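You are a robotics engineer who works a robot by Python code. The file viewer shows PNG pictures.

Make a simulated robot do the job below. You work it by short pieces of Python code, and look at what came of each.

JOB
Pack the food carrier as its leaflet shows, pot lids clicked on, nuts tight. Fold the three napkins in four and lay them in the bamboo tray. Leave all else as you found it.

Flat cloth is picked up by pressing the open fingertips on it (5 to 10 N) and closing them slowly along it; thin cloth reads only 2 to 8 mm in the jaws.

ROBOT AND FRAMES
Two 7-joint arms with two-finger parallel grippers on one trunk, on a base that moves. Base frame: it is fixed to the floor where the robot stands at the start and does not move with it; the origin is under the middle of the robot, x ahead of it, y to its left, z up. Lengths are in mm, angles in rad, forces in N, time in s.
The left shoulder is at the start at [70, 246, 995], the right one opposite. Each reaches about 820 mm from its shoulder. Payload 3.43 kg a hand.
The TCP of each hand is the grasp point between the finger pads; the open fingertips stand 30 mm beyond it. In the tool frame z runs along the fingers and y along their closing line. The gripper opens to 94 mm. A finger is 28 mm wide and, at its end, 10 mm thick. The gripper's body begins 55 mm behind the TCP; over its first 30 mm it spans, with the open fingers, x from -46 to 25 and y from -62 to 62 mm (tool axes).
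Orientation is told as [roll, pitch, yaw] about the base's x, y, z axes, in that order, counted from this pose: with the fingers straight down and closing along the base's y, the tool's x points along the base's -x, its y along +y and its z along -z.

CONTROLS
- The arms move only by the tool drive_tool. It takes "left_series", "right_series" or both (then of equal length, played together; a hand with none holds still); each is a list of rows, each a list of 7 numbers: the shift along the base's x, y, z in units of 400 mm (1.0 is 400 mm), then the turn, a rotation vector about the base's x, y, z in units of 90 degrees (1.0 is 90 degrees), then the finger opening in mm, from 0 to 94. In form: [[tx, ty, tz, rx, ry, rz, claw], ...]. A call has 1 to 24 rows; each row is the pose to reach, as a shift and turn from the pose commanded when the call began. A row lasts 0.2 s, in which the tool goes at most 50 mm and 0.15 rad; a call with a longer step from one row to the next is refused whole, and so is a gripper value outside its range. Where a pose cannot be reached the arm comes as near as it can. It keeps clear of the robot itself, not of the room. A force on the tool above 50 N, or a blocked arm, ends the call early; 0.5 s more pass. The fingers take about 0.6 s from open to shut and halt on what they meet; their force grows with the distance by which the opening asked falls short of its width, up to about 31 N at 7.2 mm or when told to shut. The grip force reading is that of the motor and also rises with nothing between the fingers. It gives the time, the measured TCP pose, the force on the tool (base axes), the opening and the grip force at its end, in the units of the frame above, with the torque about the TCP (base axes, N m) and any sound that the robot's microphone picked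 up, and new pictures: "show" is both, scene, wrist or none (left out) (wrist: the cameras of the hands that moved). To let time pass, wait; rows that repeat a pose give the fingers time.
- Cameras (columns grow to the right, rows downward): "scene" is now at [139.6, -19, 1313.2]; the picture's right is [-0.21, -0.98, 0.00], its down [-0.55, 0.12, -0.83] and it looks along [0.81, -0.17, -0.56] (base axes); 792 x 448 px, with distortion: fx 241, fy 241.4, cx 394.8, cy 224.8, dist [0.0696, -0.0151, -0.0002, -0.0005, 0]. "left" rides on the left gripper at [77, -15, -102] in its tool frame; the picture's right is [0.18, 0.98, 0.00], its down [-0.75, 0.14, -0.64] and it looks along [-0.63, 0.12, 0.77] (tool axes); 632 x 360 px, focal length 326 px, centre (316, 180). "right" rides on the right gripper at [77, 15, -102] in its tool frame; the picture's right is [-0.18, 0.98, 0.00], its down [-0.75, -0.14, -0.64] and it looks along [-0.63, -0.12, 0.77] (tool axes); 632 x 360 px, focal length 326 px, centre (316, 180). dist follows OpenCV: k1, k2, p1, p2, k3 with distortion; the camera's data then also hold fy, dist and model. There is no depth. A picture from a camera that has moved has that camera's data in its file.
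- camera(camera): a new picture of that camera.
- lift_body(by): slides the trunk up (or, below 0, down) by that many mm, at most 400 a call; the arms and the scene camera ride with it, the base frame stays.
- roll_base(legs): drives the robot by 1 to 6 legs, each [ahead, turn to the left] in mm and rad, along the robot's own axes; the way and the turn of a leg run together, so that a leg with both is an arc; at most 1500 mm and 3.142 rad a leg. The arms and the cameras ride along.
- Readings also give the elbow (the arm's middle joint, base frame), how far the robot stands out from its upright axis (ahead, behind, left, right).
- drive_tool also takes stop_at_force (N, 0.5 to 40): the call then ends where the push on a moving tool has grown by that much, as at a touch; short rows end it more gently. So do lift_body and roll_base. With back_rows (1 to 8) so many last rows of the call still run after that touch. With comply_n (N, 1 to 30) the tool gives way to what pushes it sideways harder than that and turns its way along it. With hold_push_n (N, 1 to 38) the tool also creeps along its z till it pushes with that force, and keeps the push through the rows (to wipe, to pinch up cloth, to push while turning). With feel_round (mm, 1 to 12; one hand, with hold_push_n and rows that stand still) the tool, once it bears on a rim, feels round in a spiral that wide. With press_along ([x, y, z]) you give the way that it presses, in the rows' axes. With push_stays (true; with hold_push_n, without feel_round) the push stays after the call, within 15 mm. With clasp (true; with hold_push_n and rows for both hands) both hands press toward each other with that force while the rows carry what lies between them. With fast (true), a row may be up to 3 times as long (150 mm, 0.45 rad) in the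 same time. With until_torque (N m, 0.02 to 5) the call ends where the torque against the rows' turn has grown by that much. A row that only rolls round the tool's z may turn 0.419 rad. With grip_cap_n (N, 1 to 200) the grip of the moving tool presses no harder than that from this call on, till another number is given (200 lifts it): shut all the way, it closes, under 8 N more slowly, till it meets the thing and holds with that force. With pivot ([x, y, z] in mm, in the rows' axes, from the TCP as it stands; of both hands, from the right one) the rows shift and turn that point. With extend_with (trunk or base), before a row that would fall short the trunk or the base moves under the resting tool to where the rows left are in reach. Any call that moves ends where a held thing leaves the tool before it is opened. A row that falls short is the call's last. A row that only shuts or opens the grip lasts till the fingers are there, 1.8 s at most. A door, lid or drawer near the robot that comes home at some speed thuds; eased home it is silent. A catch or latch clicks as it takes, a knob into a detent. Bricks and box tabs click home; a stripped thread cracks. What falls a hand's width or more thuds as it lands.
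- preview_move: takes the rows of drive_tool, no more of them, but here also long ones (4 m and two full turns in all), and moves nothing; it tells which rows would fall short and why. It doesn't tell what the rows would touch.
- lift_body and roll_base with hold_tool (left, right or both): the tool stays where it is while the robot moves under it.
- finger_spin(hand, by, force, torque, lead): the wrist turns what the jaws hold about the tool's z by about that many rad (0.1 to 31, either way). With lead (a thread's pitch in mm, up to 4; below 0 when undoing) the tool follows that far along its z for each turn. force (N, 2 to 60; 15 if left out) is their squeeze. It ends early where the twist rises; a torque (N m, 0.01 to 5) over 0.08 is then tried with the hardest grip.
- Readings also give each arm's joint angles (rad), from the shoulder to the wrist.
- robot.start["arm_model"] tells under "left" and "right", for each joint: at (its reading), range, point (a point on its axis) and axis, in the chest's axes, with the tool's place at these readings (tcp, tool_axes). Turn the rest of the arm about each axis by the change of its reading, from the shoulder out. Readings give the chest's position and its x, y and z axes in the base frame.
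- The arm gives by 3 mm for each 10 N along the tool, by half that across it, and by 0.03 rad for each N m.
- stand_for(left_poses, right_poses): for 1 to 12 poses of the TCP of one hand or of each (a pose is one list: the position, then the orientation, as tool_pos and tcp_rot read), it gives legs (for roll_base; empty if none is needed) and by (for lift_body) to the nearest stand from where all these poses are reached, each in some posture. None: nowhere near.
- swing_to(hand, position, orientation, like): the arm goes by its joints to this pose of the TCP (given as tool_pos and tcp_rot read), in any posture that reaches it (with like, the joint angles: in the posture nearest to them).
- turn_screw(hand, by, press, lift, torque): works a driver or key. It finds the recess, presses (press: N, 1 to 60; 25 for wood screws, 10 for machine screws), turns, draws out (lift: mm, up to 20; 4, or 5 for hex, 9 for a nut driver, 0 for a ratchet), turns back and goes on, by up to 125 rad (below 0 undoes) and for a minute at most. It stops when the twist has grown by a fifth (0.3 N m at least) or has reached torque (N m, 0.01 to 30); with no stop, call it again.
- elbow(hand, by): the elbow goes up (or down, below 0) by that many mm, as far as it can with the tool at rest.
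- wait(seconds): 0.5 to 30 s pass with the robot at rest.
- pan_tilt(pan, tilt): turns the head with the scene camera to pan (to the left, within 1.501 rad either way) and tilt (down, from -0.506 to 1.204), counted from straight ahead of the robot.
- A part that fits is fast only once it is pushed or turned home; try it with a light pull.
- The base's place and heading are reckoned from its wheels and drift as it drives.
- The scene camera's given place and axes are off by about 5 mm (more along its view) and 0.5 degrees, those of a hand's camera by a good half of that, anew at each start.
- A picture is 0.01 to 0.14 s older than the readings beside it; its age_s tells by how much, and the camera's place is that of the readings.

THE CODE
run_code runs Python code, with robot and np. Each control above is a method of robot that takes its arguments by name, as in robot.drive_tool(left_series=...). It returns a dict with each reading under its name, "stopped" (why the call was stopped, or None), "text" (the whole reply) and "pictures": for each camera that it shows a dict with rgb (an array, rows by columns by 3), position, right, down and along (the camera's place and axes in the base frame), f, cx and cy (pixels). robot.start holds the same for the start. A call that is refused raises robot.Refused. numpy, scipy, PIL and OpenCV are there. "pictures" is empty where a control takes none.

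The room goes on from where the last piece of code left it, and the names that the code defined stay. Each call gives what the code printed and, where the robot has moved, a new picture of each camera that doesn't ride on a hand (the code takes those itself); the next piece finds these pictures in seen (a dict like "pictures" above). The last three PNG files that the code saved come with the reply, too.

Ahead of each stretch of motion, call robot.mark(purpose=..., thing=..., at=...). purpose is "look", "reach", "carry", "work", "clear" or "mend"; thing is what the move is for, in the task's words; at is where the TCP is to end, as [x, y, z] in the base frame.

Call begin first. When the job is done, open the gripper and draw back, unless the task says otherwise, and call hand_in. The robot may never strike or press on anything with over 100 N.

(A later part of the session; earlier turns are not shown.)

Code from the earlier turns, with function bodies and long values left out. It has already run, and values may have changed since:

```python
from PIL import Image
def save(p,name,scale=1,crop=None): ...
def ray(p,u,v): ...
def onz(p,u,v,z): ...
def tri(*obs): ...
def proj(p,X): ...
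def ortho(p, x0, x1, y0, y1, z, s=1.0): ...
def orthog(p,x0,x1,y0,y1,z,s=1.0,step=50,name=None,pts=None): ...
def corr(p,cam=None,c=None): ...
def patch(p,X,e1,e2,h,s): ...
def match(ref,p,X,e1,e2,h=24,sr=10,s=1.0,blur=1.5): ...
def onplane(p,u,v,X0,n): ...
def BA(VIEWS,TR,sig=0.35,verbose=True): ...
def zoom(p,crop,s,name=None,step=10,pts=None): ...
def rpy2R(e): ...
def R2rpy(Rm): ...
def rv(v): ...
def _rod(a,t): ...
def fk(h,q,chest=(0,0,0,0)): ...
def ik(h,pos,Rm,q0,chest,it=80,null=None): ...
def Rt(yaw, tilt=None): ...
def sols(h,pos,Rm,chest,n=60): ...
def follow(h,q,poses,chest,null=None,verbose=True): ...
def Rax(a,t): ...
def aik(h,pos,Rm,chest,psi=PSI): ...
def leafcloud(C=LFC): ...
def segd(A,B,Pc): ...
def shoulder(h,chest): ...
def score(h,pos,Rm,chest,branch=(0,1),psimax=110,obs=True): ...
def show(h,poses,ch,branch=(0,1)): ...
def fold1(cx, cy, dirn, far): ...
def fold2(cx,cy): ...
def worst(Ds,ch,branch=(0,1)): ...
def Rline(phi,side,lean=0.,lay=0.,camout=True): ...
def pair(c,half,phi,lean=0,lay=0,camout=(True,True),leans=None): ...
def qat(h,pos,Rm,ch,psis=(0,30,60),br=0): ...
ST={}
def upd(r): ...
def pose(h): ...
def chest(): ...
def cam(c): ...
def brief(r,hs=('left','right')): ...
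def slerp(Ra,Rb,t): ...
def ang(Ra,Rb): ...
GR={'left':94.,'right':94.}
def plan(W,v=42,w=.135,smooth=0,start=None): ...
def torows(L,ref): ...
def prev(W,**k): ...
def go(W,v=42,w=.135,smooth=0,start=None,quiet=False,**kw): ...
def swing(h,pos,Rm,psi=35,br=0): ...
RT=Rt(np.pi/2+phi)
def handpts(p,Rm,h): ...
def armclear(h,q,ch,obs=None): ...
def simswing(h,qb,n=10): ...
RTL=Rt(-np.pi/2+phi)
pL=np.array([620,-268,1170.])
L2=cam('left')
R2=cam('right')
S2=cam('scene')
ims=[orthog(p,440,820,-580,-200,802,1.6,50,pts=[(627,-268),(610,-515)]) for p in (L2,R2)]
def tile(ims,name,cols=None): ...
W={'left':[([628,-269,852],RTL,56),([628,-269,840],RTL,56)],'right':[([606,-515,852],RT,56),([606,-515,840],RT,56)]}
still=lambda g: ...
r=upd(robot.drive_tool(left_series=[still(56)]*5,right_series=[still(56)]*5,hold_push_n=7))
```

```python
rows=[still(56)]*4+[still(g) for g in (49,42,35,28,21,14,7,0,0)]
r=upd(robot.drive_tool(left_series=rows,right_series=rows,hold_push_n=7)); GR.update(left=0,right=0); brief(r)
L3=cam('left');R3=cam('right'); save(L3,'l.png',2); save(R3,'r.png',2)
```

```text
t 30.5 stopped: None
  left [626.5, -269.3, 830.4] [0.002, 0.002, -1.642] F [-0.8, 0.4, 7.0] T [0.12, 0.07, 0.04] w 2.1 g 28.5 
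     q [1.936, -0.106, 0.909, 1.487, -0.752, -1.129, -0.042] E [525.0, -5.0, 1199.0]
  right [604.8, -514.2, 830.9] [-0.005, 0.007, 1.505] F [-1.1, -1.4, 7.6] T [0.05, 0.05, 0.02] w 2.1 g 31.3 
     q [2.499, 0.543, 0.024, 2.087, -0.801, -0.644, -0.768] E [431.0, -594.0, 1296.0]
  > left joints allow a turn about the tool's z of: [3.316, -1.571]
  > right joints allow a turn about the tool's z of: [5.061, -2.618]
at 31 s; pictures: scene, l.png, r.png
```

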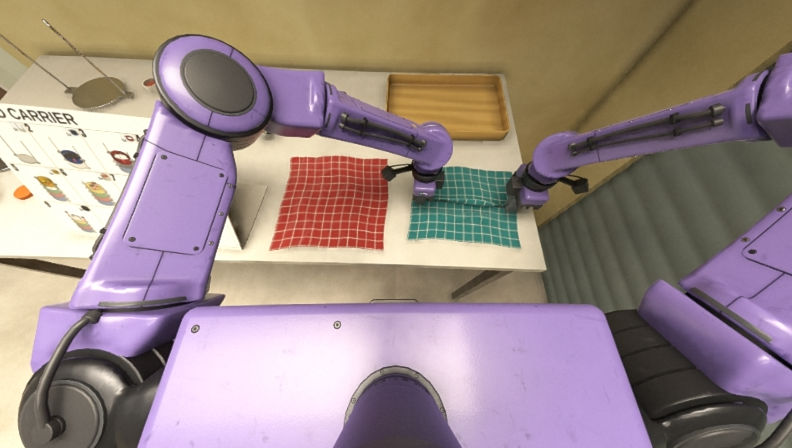

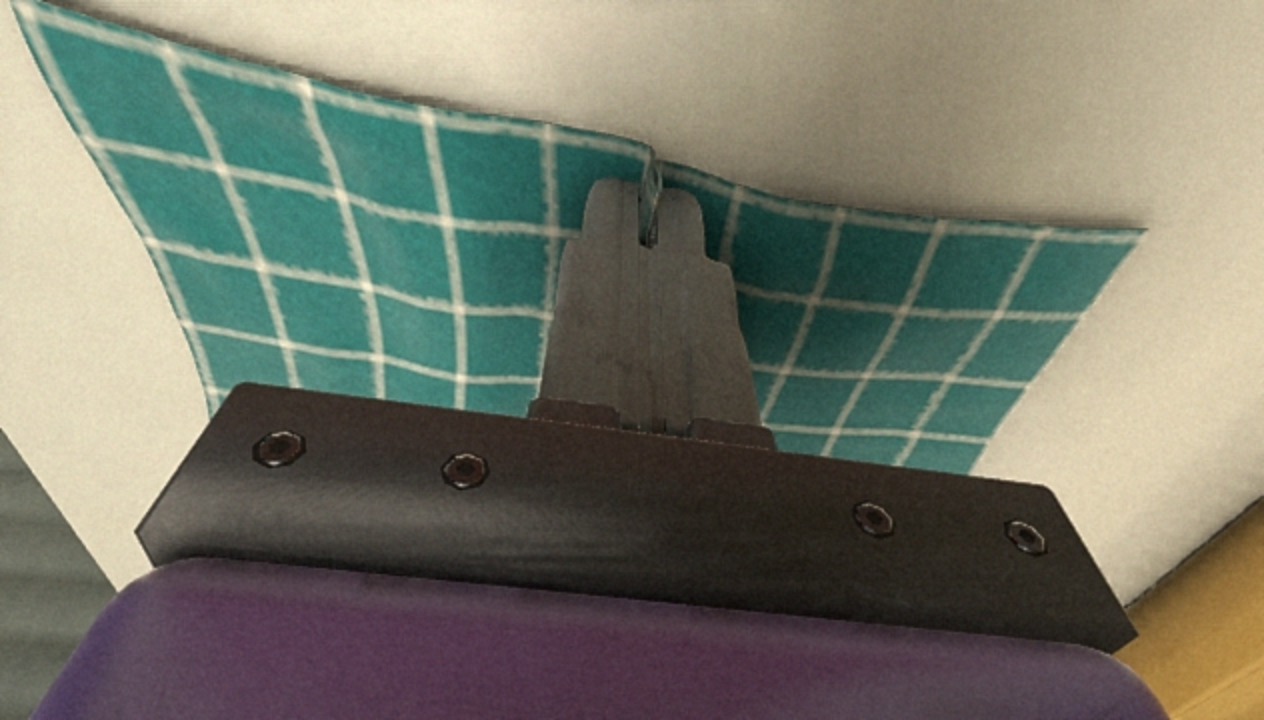

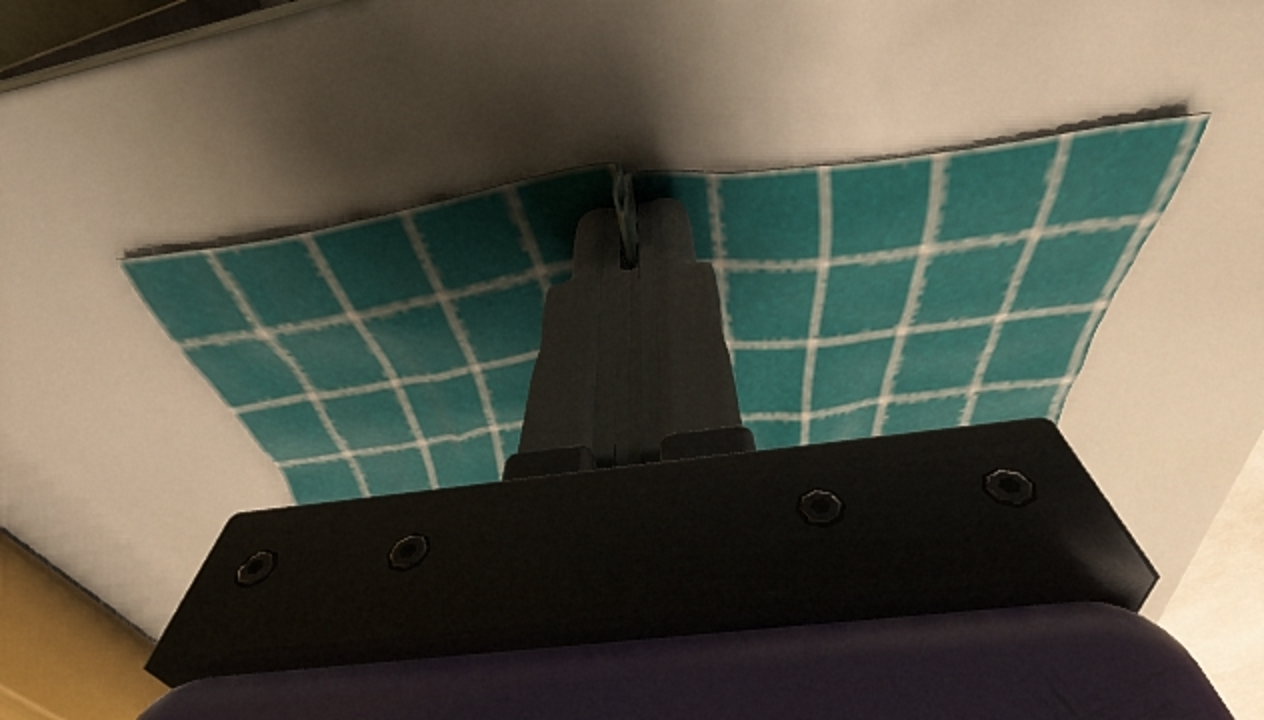

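```python
ch=chest()
def sc(D): return ['%.2f'%score(h,*D[h][0],ch,(0,))[0] for h in D]
for cx in (640,690):
  for cy in (-340,-380):
    for ph in (0,-.3,-.5):
        f=np.array([np.cos(ph),np.sin(ph),0]); c=np.array([cx,cy,833.])
        print(cx,cy,ph,'up',sc(pair(c+f*95+[0,0,140],124,ph)),'lay',sc(pair(c-f*70+[0,0,10],124,ph,0,.55)),'f2',sc(pair(c,50,ph+np.pi/2,.2)),'f2up',sc(pair(c+[0,0,190],50,ph+np.pi/2,.2)))
```

```text
640 -340 0 up ['0.52', '0.94'] lay ['0.40', '-0.04'] f2 ['0.31', '0.99'] f2up ['0.31', '0.87']
640 -340 -0.3 up ['0.30', '0.75'] lay ['0.40', '-0.12'] f2 ['0.40', '0.95'] f2up ['0.40', '0.90']
640 -340 -0.5 up ['0.02', '0.62'] lay ['0.46', '-0.11'] f2 ['0.46', '0.90'] f2up ['0.46', '0.90']
640 -380 0 up ['0.38', '0.95'] lay ['0.52', '-0.01'] f2 ['0.17', '0.96'] f2up ['0.17', '0.86']
640 -380 -0.3 up ['0.09', '0.77'] lay ['0.50', '-0.13'] f2 ['0.26', '0.92'] f2up ['0.26', '0.86']
640 -380 -0.5 up ['-1.00', '0.65'] lay ['0.55', '-0.14'] f2 ['0.32', '0.88'] f2up ['0.32', '0.88']
690 -340 0 up ['0.36', '1.01'] lay ['0.53', '0.13'] f2 ['0.28', '0.89'] f2up ['0.28', '0.83']
690 -340 -0.3 up ['-1.00', '0.99'] lay ['0.55', '0.04'] f2 ['0.37', '0.96'] f2up ['0.37', '0.90']
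690 -340 -0.5 up ['-1.00', '0.84'] lay ['0.63', '0.04'] f2 ['0.43', '1.02'] f2up ['0.43', '0.92']
690 -380 0 up ['0.17', '0.99'] lay ['0.60', '0.14'] f2 ['0.13', '0.98'] f2up ['0.13', '0.86']
690 -380 -0.3 up ['-1.00', '1.00'] lay ['0.65', '0.03'] f2 ['0.23', '1.03'] f2up ['0.23', '0.89']
690 -380 -0.5 up ['-1.00', '0.87'] lay ['0.70', '0.01'] f2 ['0.28', '1.07'] f2up ['0.28', '0.90']
at 31 s; pictures: none, as the robot has not moved
```

```python
def pairW(steps,half,grips=(None,None)):
    """steps: list of (tip centre, phi, lean, lay[,grip]) -> W"""
    W={'left':[],'right':[]}
    for s in steps:
        c,ph,lean,lay=s[:4]; g=s[4] if len(s)>4 else None
        D=pair(c,half,ph,lean,lay,camout=CAMOUT)
        for h in W:
            p,Rm=D[h][0]; W[h].append((p-30*Rm[:,2],Rm,g)+tuple(s[5:]))
    return W
CAMOUT=(True,True)
pl,pr=pose('left')[0],pose('right')[0]; half=np.linalg.norm(pl-pr)/2; c0=(pl+pr)/2-[0,0,30]; print(half,c0)
robot.mark(purpose='work',thing='teal napkin (first fold)',at=[785,-463,975])
W=pairW([(c0+[0,0,30],-.085,0,0),(c0+[30,10,115],-.06,0,0),([785,-342,945],0,0,.1)],half+1)
if prev(W,v=30,smooth=1): go(W,v=30,smooth=1)
L3=cam('left');R3=cam('right'); save(L3,'l.png',2); save(R3,'r.png',2)
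save(cam('scene'),'s.png',4,(330,60,630,280))
```

```text
122.93001057512362 [ 615.65 -391.75  800.65]
preview 12 rows: every row is in reach
t 33.5 stopped: None
  left [782.4, -217.4, 971.7] [0.101, -0.005, -1.569] F [-0.1, -1.1, -0.2] T [-0.06, 0.0, -0.02] w 2.1 g 29.0 
     q [1.986, -0.051, 0.979, 0.991, -0.506, -1.518, -0.286] E [522.0, 10.0, 1216.0]
  right [782.1, -466.3, 971.7] [-0.103, -0.005, 1.569] F [-0.6, 0.9, 0.2] T [0.11, -0.05, -0.01] w 2.1 g 30.9 
     q [2.375, 0.415, 0.374, 1.442, -0.337, -1.18, -0.899] E [464.0, -551.0, 1290.0]
  > left joints allow a turn about the tool's z of: [2.967, -3.142]
  > right joints allow a turn about the tool's z of: [4.538, -2.443]
at 35 s; pictures: scene, l.png, r.png, s.png
```

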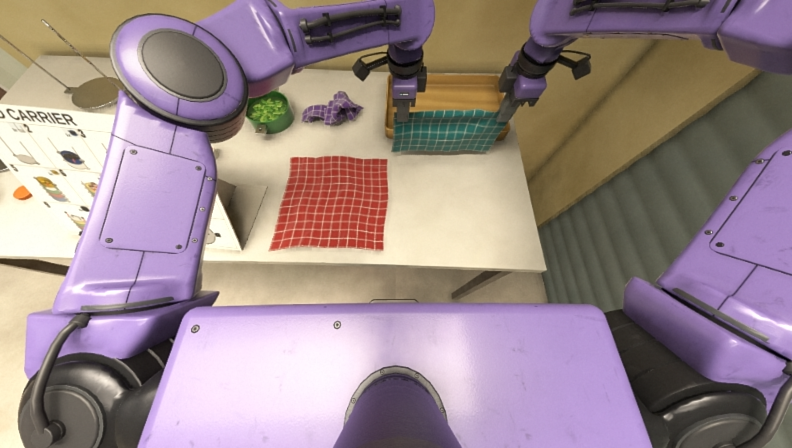

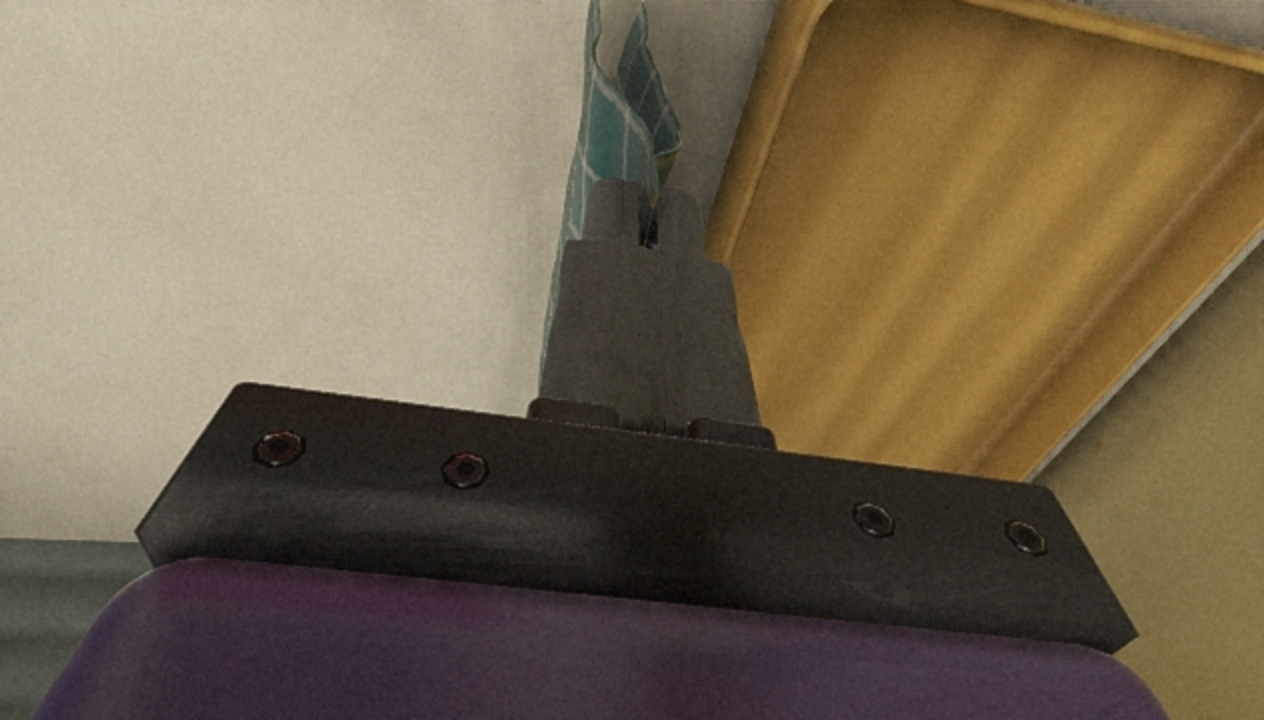

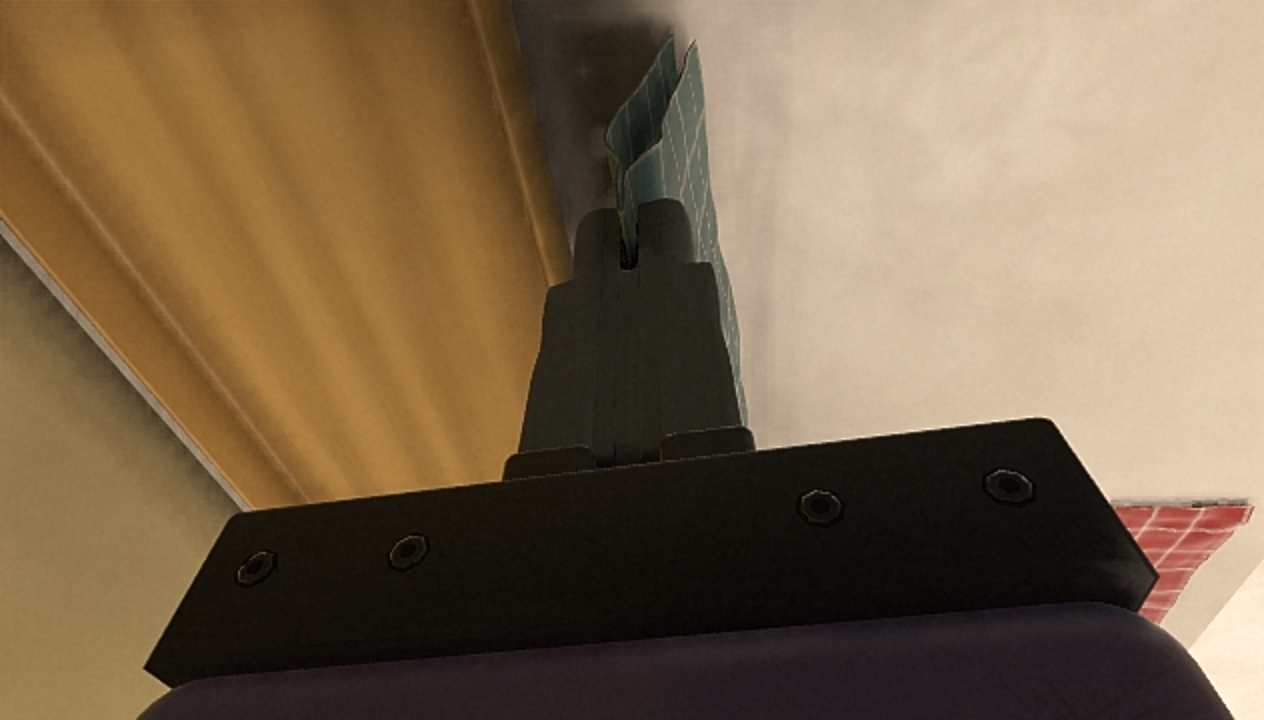

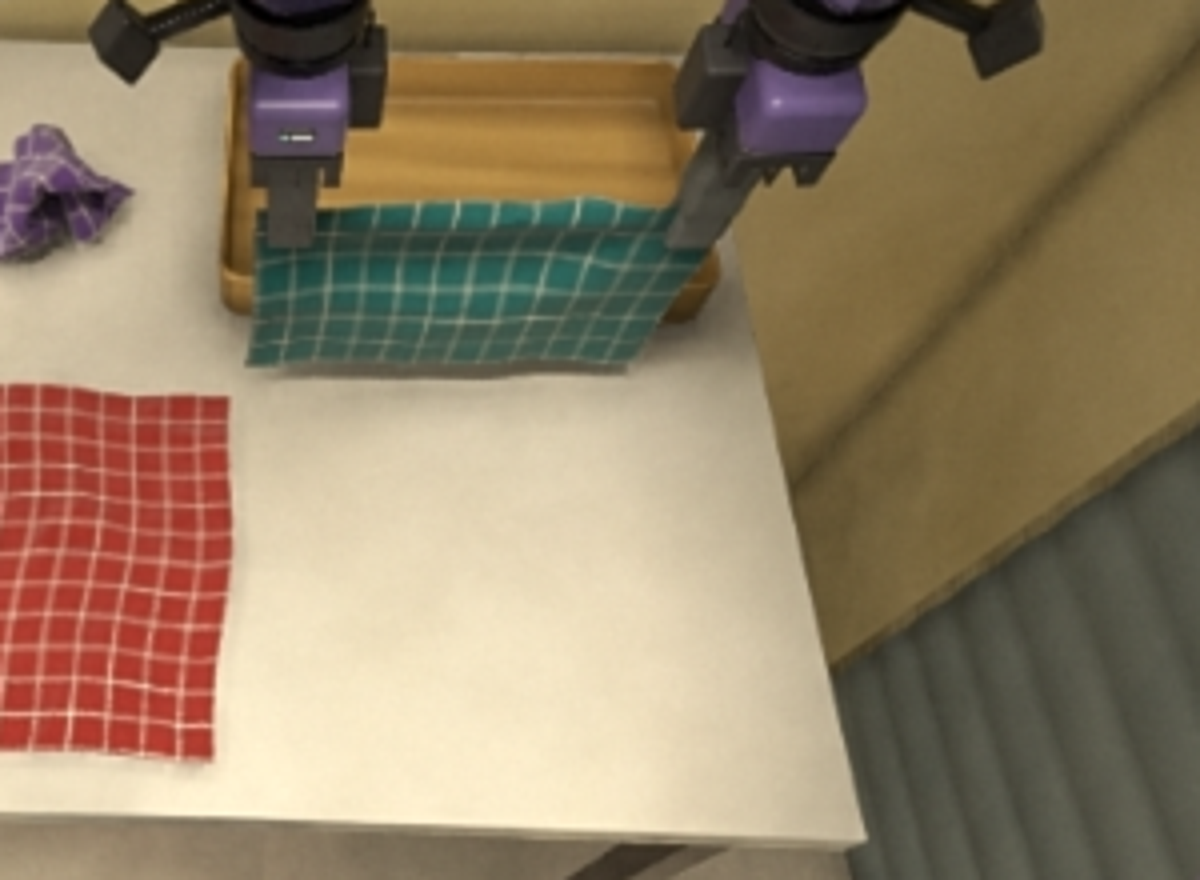

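```python
robot.mark(purpose='work',thing='teal napkin (first fold)',at=[615,-466,840])
W=pairW([([775,-342,920],0,0,.15),([740,-342,895],0,0,.25),([660,-342,828],0,0,.45),([632,-342,814],0,0,.52)],half+1)
if prev(W,v=22,smooth=1): go(W,v=22,smooth=1)
L3=cam('left');R3=cam('right'); save(L3,'l.png',1.5); save(R3,'r.png',1.5)
save(cam('scene'),'s.png',4,(330,60,630,280))
```

```text
preview 13 rows: every row is in reach
t 38.7 stopped: None
  left [617.7, -218.4, 839.4] [0.515, -0.004, -1.567] F [1.4, 0.0, 2.0] T [-0.13, 0.28, -0.11] w 2.1 g 28.4 
     q [2.276, -0.206, 0.735, 1.974, -1.564, -0.805, 0.826] E [479.0, -30.0, 1279.0]
  right [617.0, -466.1, 840.7] [-0.513, 0.0, 1.569] F [-1.7, -0.8, -2.2] T [0.26, -0.31, 0.13] w 2.1 g 30.5 
     q [2.513, -0.079, -0.099, 2.384, -0.421, 0.461, -1.365] E [450.0, -425.0, 1331.0]
  > left joints allow a turn about the tool's z of: [3.84, -2.094]
  > right joints allow a turn about the tool's z of: [6.283, -0.698]
at 39 s; pictures: scene, l.png, r.png, s.png
```

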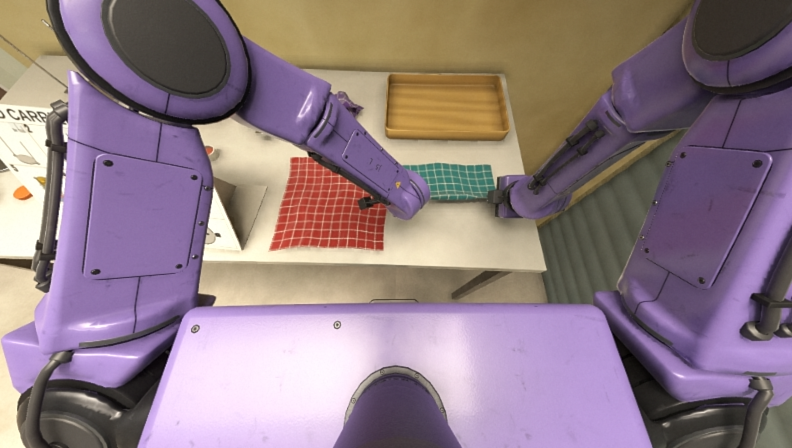

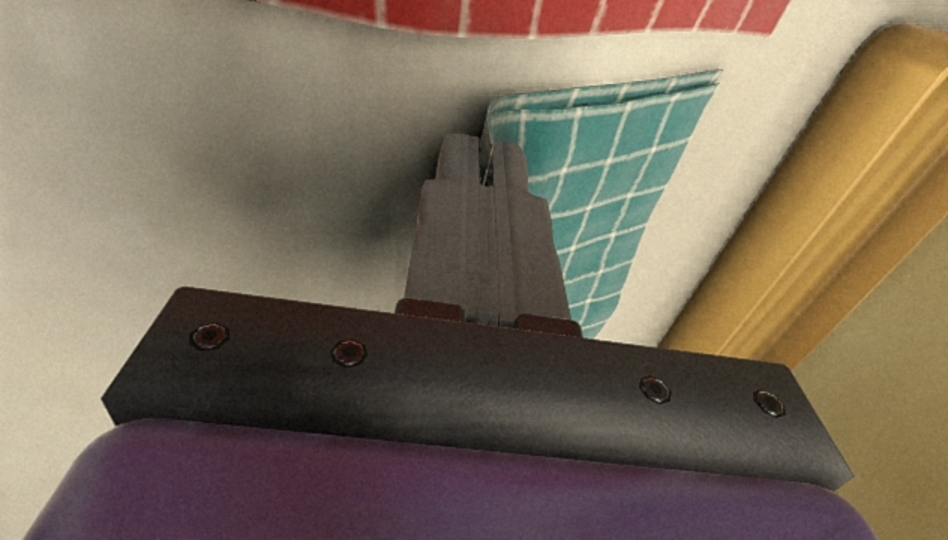

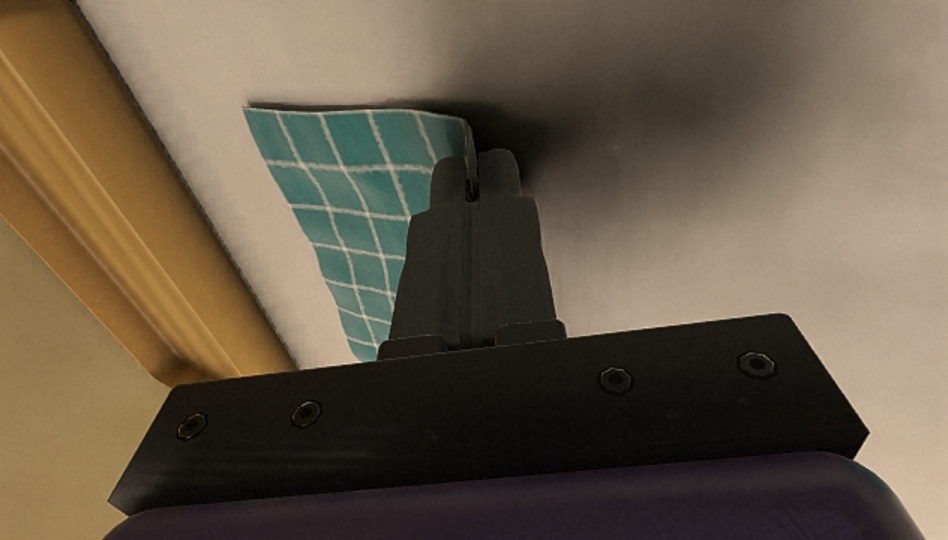

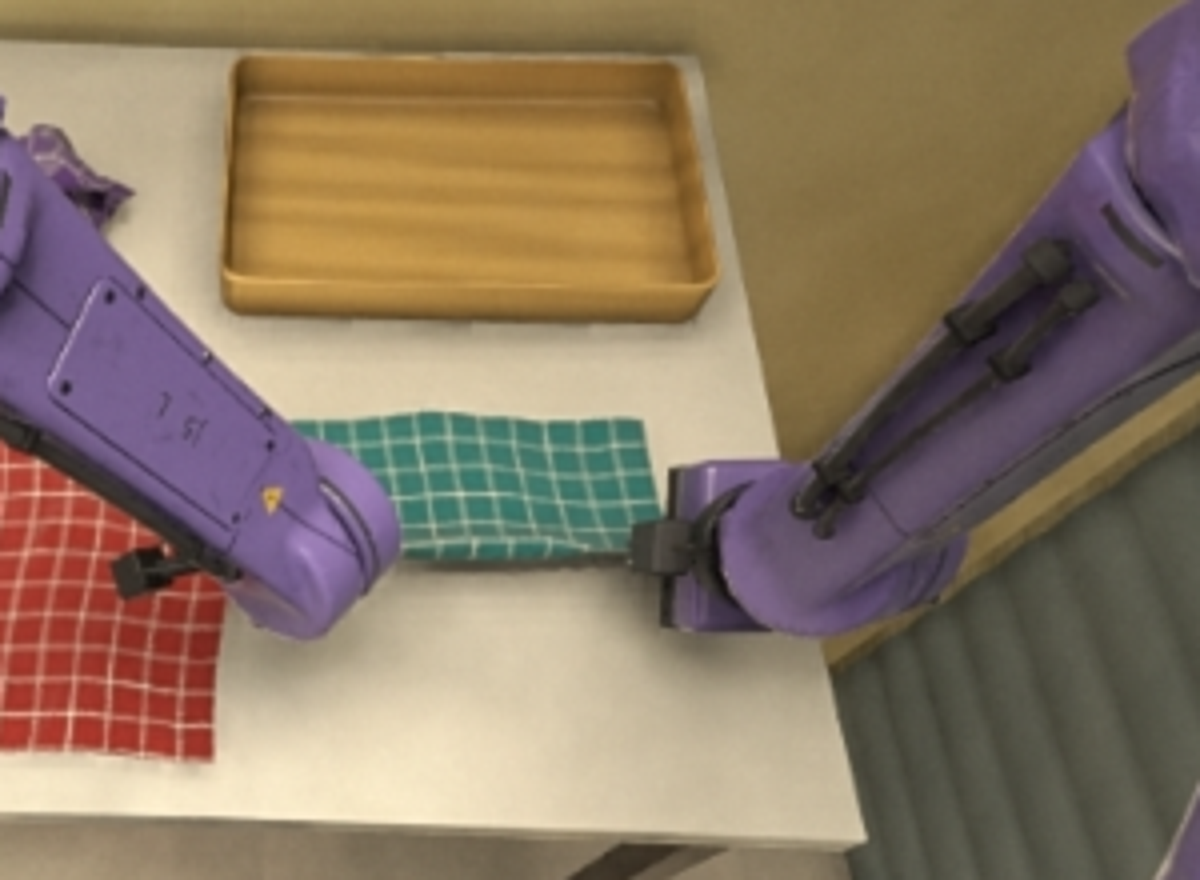

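```python
robot.mark(purpose='clear',thing='teal napkin',at=[610,-466,900])
W=pairW([([632,-342,816],0,0,.52,20,2),([612,-342,830],0,0,.45,24,2),([605,-342,875],0,0,.15,40)],half+1)
if prev(W,v=25): go(W,v=25)
L3=cam('left');R3=cam('right'); S3=cam('scene')
tile([orthog(p,540,830,-540,-140,805,1.6,50) for p in (L3,R3,S3)],'a.png',2)
save(L3,'l.png',1.5); save(R3,'r.png',1.5)
```

```text
preview 7 rows: every row is in reach
t 40.6 stopped: None
  left [600.2, -217.9, 905.3] [0.155, 0.002, -1.574] F [0.5, 0.1, 0.3] T [-0.02, 0.06, -0.01] w 40.1 g 0.1 
     q [2.253, 0.07, 0.916, 1.89, -0.866, -1.037, 0.18] E [488.0, 45.0, 1284.0]
  right [600.7, -466.2, 904.2] [-0.154, 0.005, 1.569] F [-0.6, -0.8, -1.1] T [0.11, -0.1, 0.01] w 40.1 g 0.0 
     q [2.775, 0.164, -0.023, 2.283, -0.3, -0.412, -1.175] E [387.0, -493.0, 1371.0]
  > left joints allow a turn about the tool's z of: [3.491, -2.094]
  > right joints allow a turn about the tool's z of: [2.967, -2.793]
at 41 s; pictures: scene, a.png, l.png, r.png
```

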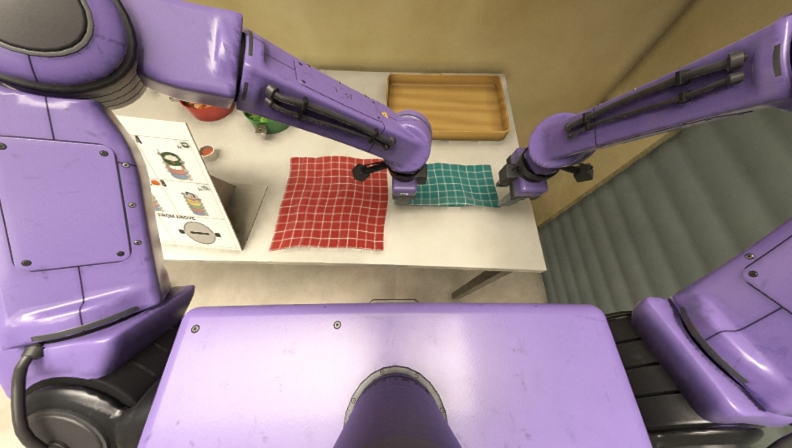

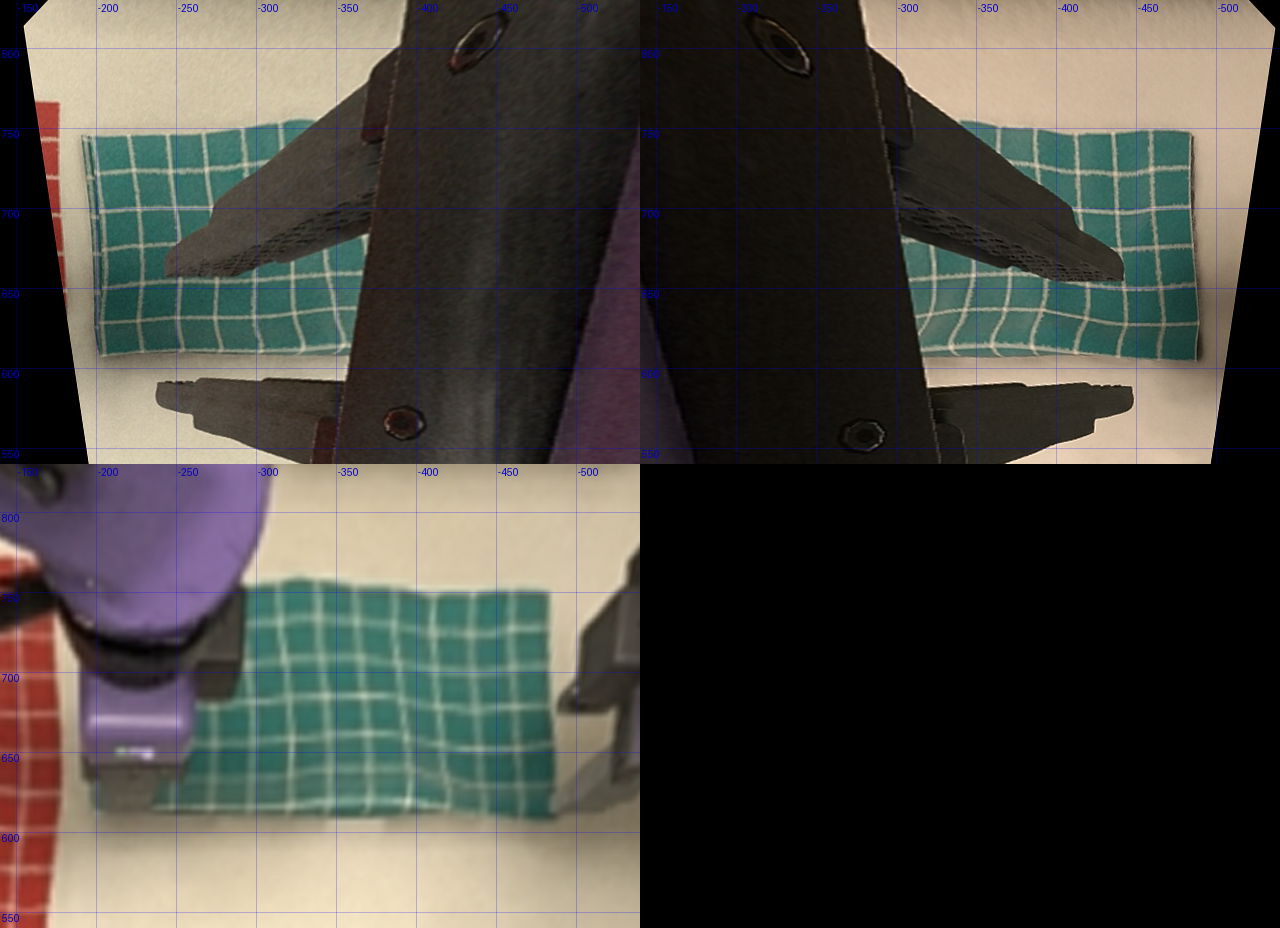

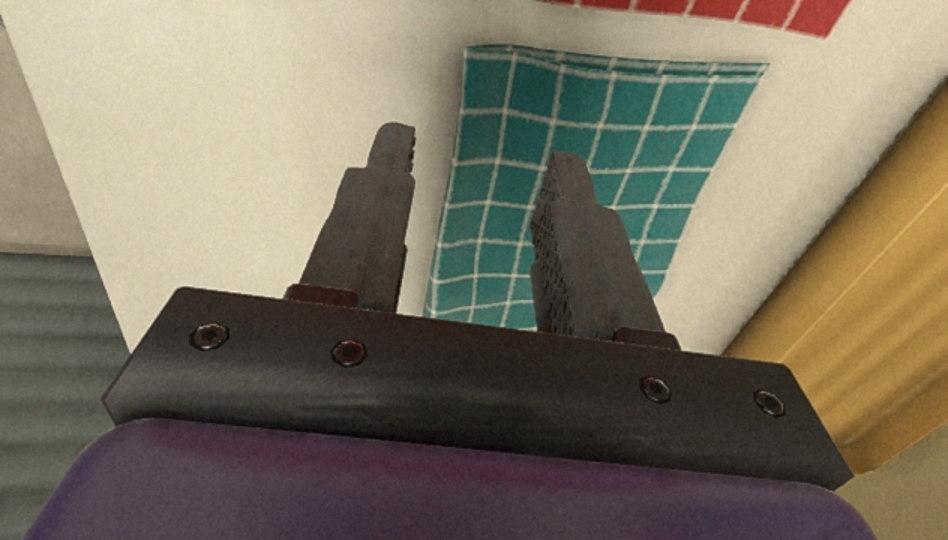

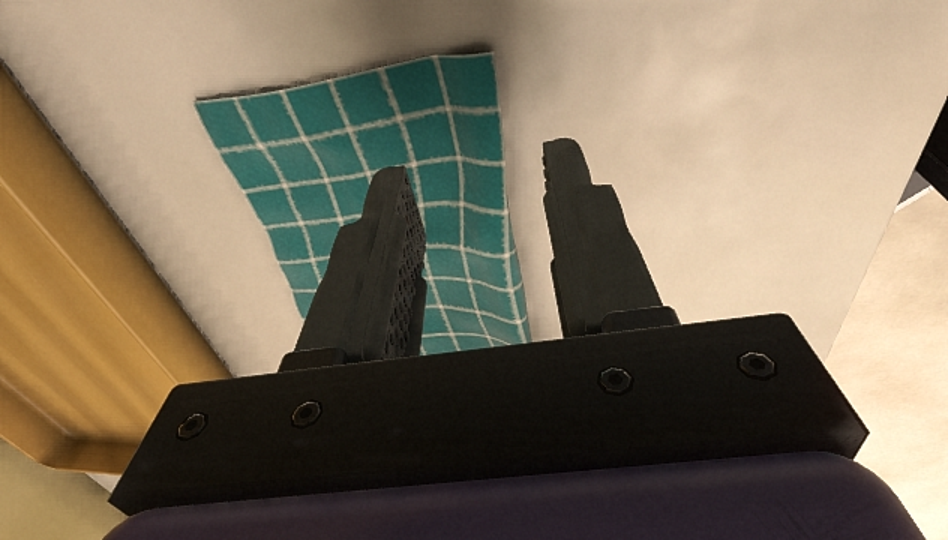

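```python
robot.mark(purpose='reach',thing='teal napkin (second fold)',at=[733,-339,833])
c2=np.array([681,-341.5,800]); ph2=np.pi/2+.05
def mixW(*Ws): return {h:sum([W[h] for W in Ws],[]) for h in Ws[0]}
W=mixW(pairW([([650,-342,880],.8,.08,0,56)],90),pairW([(c2+[0,0,55],ph2,.13,0,56)],49))
Wt=mixW(W,pairW([(c2+[0,0,2],ph2,.13,0,56)],49))
if prev(Wt,smooth=1): go(W,smooth=1)
```

```text
preview 16 rows: every row is in reach
t 44.8 stopped: None
  left [628.0, -344.5, 884.4] [0.003, -0.127, 0.052] F [0.4, 0.2, 0.3] T [-0.04, 0.07, 0.02] w 57.2 g 0.0 
     q [1.812, -0.197, 1.21, 1.325, -0.935, -1.468, 1.929] E [525.0, -35.0, 1170.0]
  right [733.5, -338.5, 884.5] [0.003, -0.133, -3.089] F [-0.1, 0.2, 0.7] T [-0.05, -0.04, 0.0] w 57.2 g 0.1 
     q [2.1, 0.253, 0.614, 1.403, -0.349, -1.309, -2.206] E [515.0, -499.0, 1237.0]
  > left joints allow a turn about the tool's z of: [5.061, -1.222]
  > right joints allow a turn about the tool's z of: [3.491, -1.222]
at 45 s; pictures: scene
```

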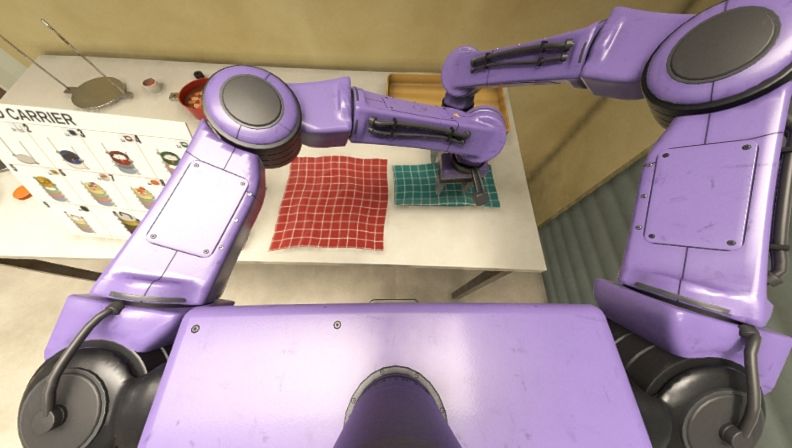

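```python
def pinch(hs=('left','right'),w0=56,f=8,pre=7):
    rows=[still(w0)]*pre+[still(g) for g in np.linspace(w0,0,int(w0/7)+1)[1:]]+[still(0)]
    r=upd(robot.drive_tool(**{h+'_series':rows for h in hs},hold_push_n=f))
    for h in hs: GR[h]=0
    brief(r,hs); return r
go(pairW([(c2+[0,0,16],ph2,.13,0,56),(c2+[0,0,6],ph2,.13,0,56)],49))
robot.mark(purpose='work',thing='teal napkin (second fold)',at=[733,-339,833])
pinch()
L3=cam('left');R3=cam('right'); save(L3,'l.png',1.5); save(R3,'r.png',1.5)
```

```text
t 46.0 stopped: None
  left [629.2, -343.6, 835.7] [-0.002, -0.133, 0.051] F [0.2, 0.2, 0.8] T [-0.03, 0.03, 0.0] w 54.1 g 0.2 
     q [1.721, -0.218, 1.147, 1.297, -1.038, -1.381, 1.913] E [527.0, -40.0, 1144.0]
  right [734.7, -339.2, 835.5] [-0.005, -0.134, -3.089] F [0.7, 0.0, 0.8] T [-0.01, 0.06, 0.01] w 57.2 g 0.0 
     q [1.995, 0.236, 0.597, 1.365, -0.408, -1.211, -2.244] E [527.0, -495.0, 1210.0]
  > left joints allow a turn about the tool's z of: [5.061, -1.222]
  > right joints allow a turn about the tool's z of: [3.665, -1.047]
t 51.0 stopped: None
  left [628.9, -344.2, 832.2] [-0.003, -0.134, 0.049] F [0.8, -0.1, 6.8] T [0.12, 0.06, 0.02] w 9.9 g 29.6 
     q [1.717, -0.227, 1.134, 1.285, -1.038, -1.367, 1.902] E [527.0, -42.0, 1143.0]
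  right [732.5, -338.6, 833.1] [-0.005, -0.124, -3.088] F [0.0, -1.1, 8.4] T [-0.04, -0.04, -0.01] w 10.1 g 26.3 
     q [1.993, 0.234, 0.593, 1.374, -0.421, -1.192, -2.244] E [528.0, -494.0, 1210.0]
  > left joints allow a turn about the tool's z of: [5.061, -1.222]
  > right joints allow a turn about the tool's z of: [3.84, -1.047]
at 51 s; pictures: scene, l.png, r.png
```

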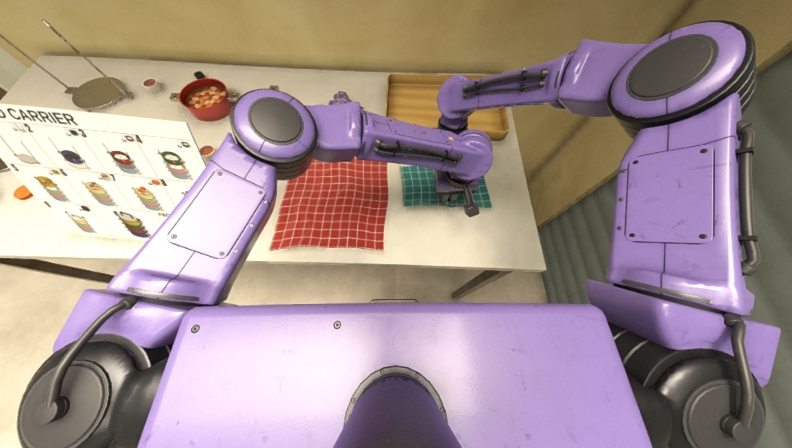

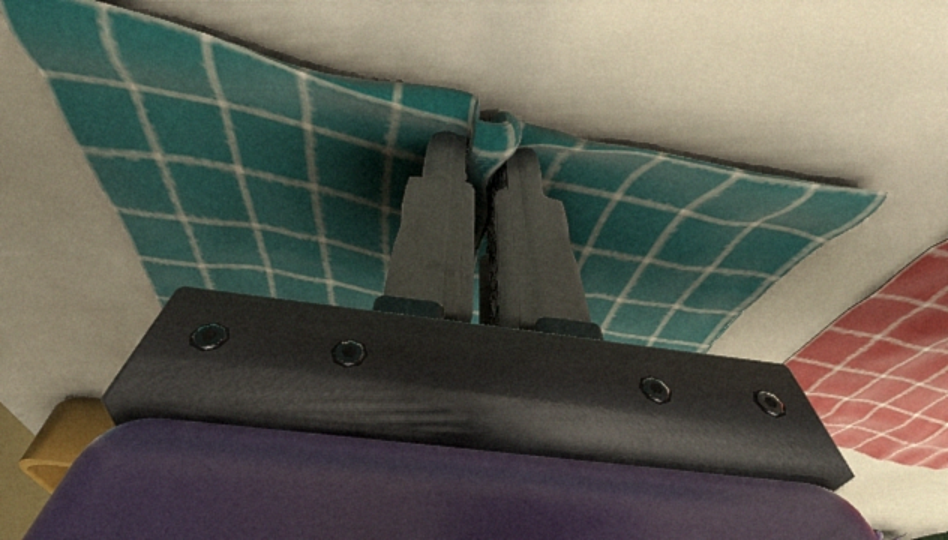

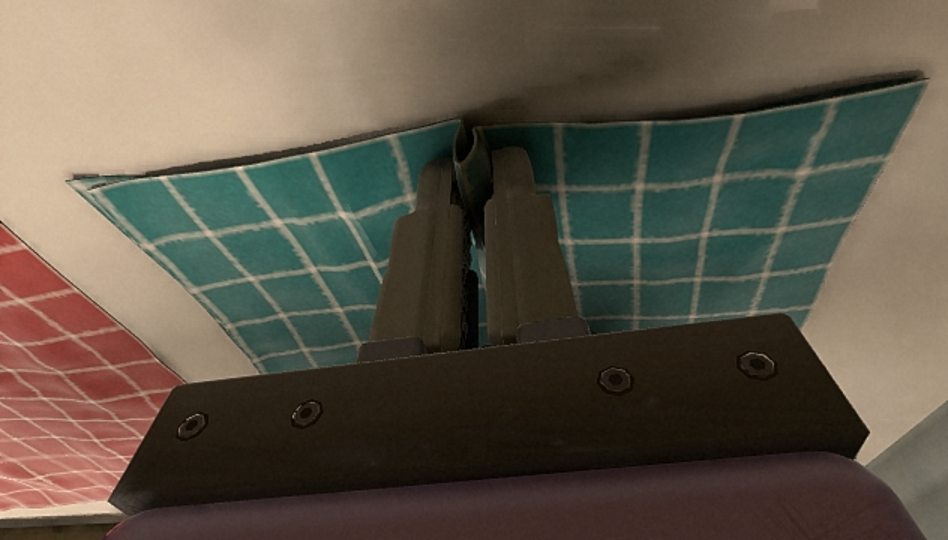

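```python
robot.mark(purpose='carry',thing='teal napkin',at=[760,-420,1020])
W=pairW([(c2+[0,0,40],ph2,.13,0),(c2+[0,0,135],ph2-.25,.13,0),([720,-345,985],0,.13,.2)],49)
if prev(W,v=30,smooth=1): go(W,v=30,smooth=1)
def pl_(W,h): return [[float(x) for x in p]+[float(x) for x in R2rpy(Rm)] for p,Rm,*_ in W[h]]
def dest(legs):
    x,y,t=ST['robot x, y, heading']
    for a,b in legs:
        if abs(b)<1e-6: x+=a*np.cos(t);y+=a*np.sin(t)
        else: x+=a/b*(np.sin(t+b)-np.sin(t)); y-=a/b*(np.cos(t+b)-np.cos(t)); t+=b
    return round(x),round(y),round(t,2)
for y in (-268,-357,-445,-520):
    Wq=pairW([([1066,y,940],0,.13,.35),([930,y,822],0,.13,.52)],49)
    r=robot.stand_for(left_poses=pl_(Wq,'left'),right_poses=pl_(Wq,'right')); print(y,r['text'].replace('\n',' '),dest(r['legs']) if r.get('legs') else None)
L3=cam('left');R3=cam('right'); save(L3,'l.png',1.5); save(R3,'r.png',1.5)
```

```text
preview 17 rows: every row is in reach
t 55.1 stopped: None
  left [714.3, -293.9, 1010.9] [0.199, -0.133, -1.6] F [-0.3, -5.1, -0.1] T [-0.4, -0.03, -0.1] w 3.0 g 7.5 
     q [1.728, 0.056, 1.609, 1.286, -1.026, -1.765, 0.19] E [538.0, 36.0, 1162.0]
  right [714.7, -397.1, 1010.7] [-0.201, -0.145, 1.593] F [-0.4, 5.7, -0.6] T [0.31, -0.08, 0.04] w 3.0 g 4.8 
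     q [2.721, 0.255, 0.218, 1.831, -0.058, -0.86, -1.082] E [399.0, -512.0, 1361.0]
  > left joints allow a turn about the tool's z of: [3.316, -3.316]
  > right joints allow a turn about the tool's z of: [2.967, -2.618]
-268 legs: [[0.0, 0.244], [309.2, 0.0], [0.0, -0.244]] by: 0.0 (485, -125, 0.01)
-357 legs: [[0.0, -0.644], [750.0, 0.0], [0.0, 1.691]] by: 0.0 (789, -648, 1.05)
-445 legs: [[0.0, -0.719], [797.3, 0.0], [0.0, 1.766]] by: 0.0 (790, -723, 1.05)
-520 legs: None by: None None
at 55 s; pictures: scene, l.png, r.png
```

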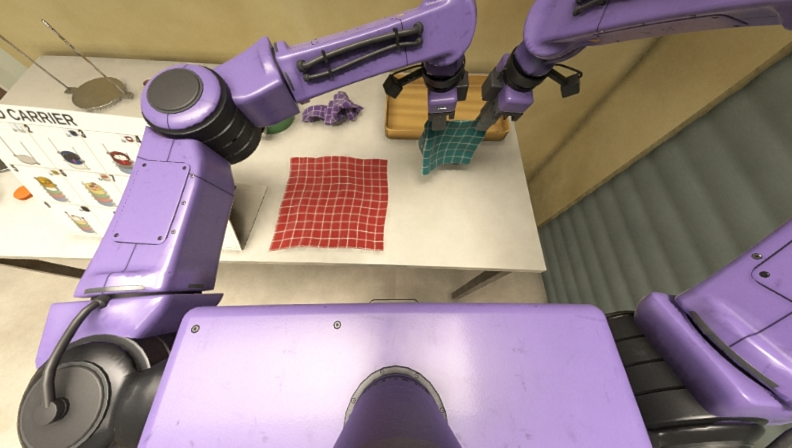

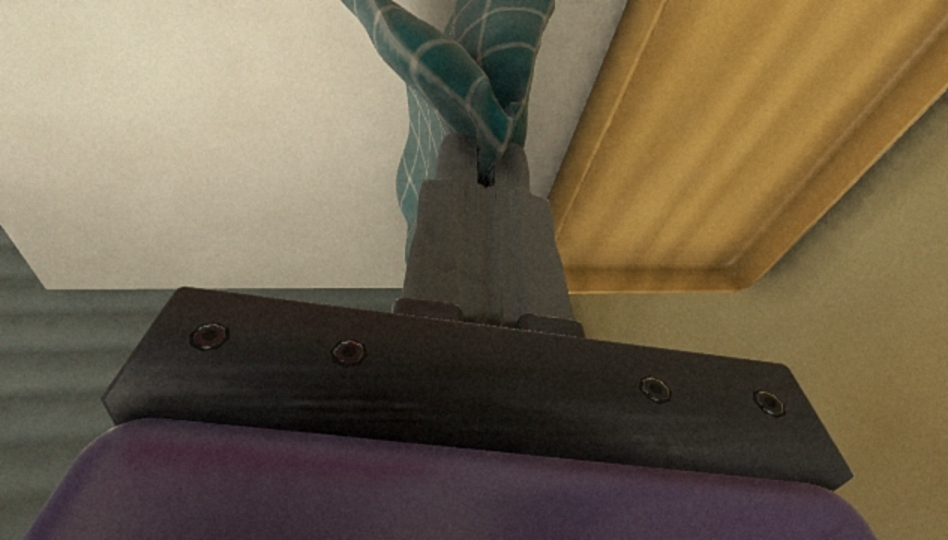

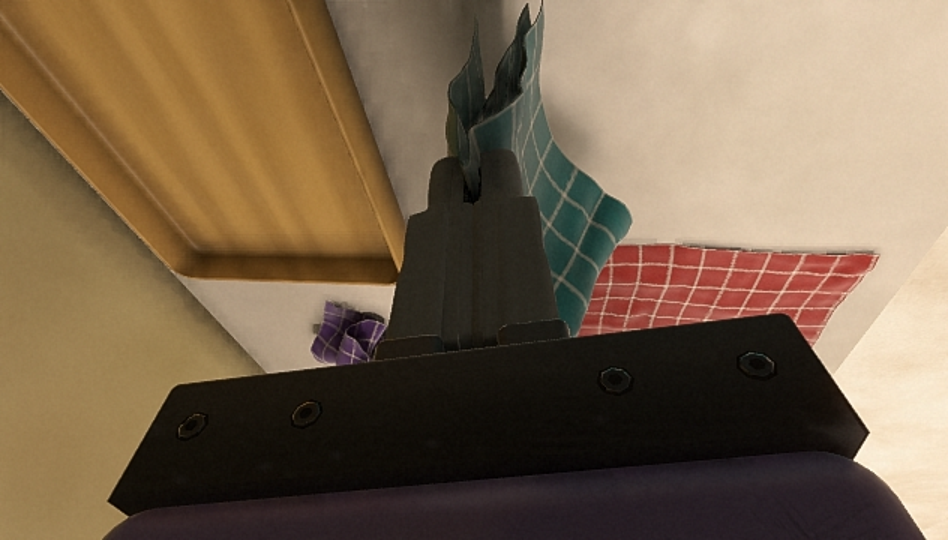

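```python
robot.mark(purpose='carry',thing='teal napkin',at=[1035,-460,1010])
W=pairW([([760,-385,990],0,.13,.4)],47)
if prev(W,v=30): go(W,v=30)
t0=ST['clock']
r=upd(robot.roll_base(legs=[[235,0]])); brief(r); print(r['clock']-t0,ST['robot x, y, heading'],ST['stands out'])
S4_=cam('scene'); save(S4_,'s.png',2)
```

```text
preview 2 rows: every row is in reach
t 56.5 stopped: None
  left [748.3, -332.5, 1017.5] [0.403, -0.117, -1.623] F [-0.1, -3.8, 0.8] T [-0.39, 0.03, -0.19] w 3.0 g 8.3 
     q [1.738, -0.087, 1.59, 1.14, -1.251, -1.66, 0.141] E [533.0, -6.0, 1162.0]
  right [748.5, -434.9, 1017.5] [-0.4, -0.113, 1.62] F [-1.3, 4.3, -0.9] T [0.38, -0.23, 0.11] w 3.0 g 5.4 
     q [2.744, 0.293, 0.143, 1.843, -0.201, -0.637, -1.19] E [392.0, -525.0, 1359.0]
  > left joints allow a turn about the tool's z of: [3.142, -3.142]
  > right joints allow a turn about the tool's z of: [3.491, -2.443]
t 58.5 stopped: None
  left [985.8, -325.0, 1019.1] [0.407, -0.119, -1.614] F [0.7, -4.4, 0.7] T [-0.27, 0.15, -0.18] w 3.0 g 7.5 
     q [1.738, -0.086, 1.59, 1.141, -1.253, -1.656, 0.143] E [770.0, 1.0, 1162.0]
  right [987.0, -427.4, 1019.0] [-0.405, -0.113, 1.628] F [-1.1, 4.0, -0.7] T [0.38, -0.16, 0.12] w 3.0 g 5.1 
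     q [2.745, 0.291, 0.141, 1.845, -0.202, -0.635, -1.19] E [634.0, -519.0, 1360.0]
2.0 [427.5, -195.8, 0.016] [590.0, 270.0, 310.0, 390.0]
at 59 s; pictures: scene, s.png
```

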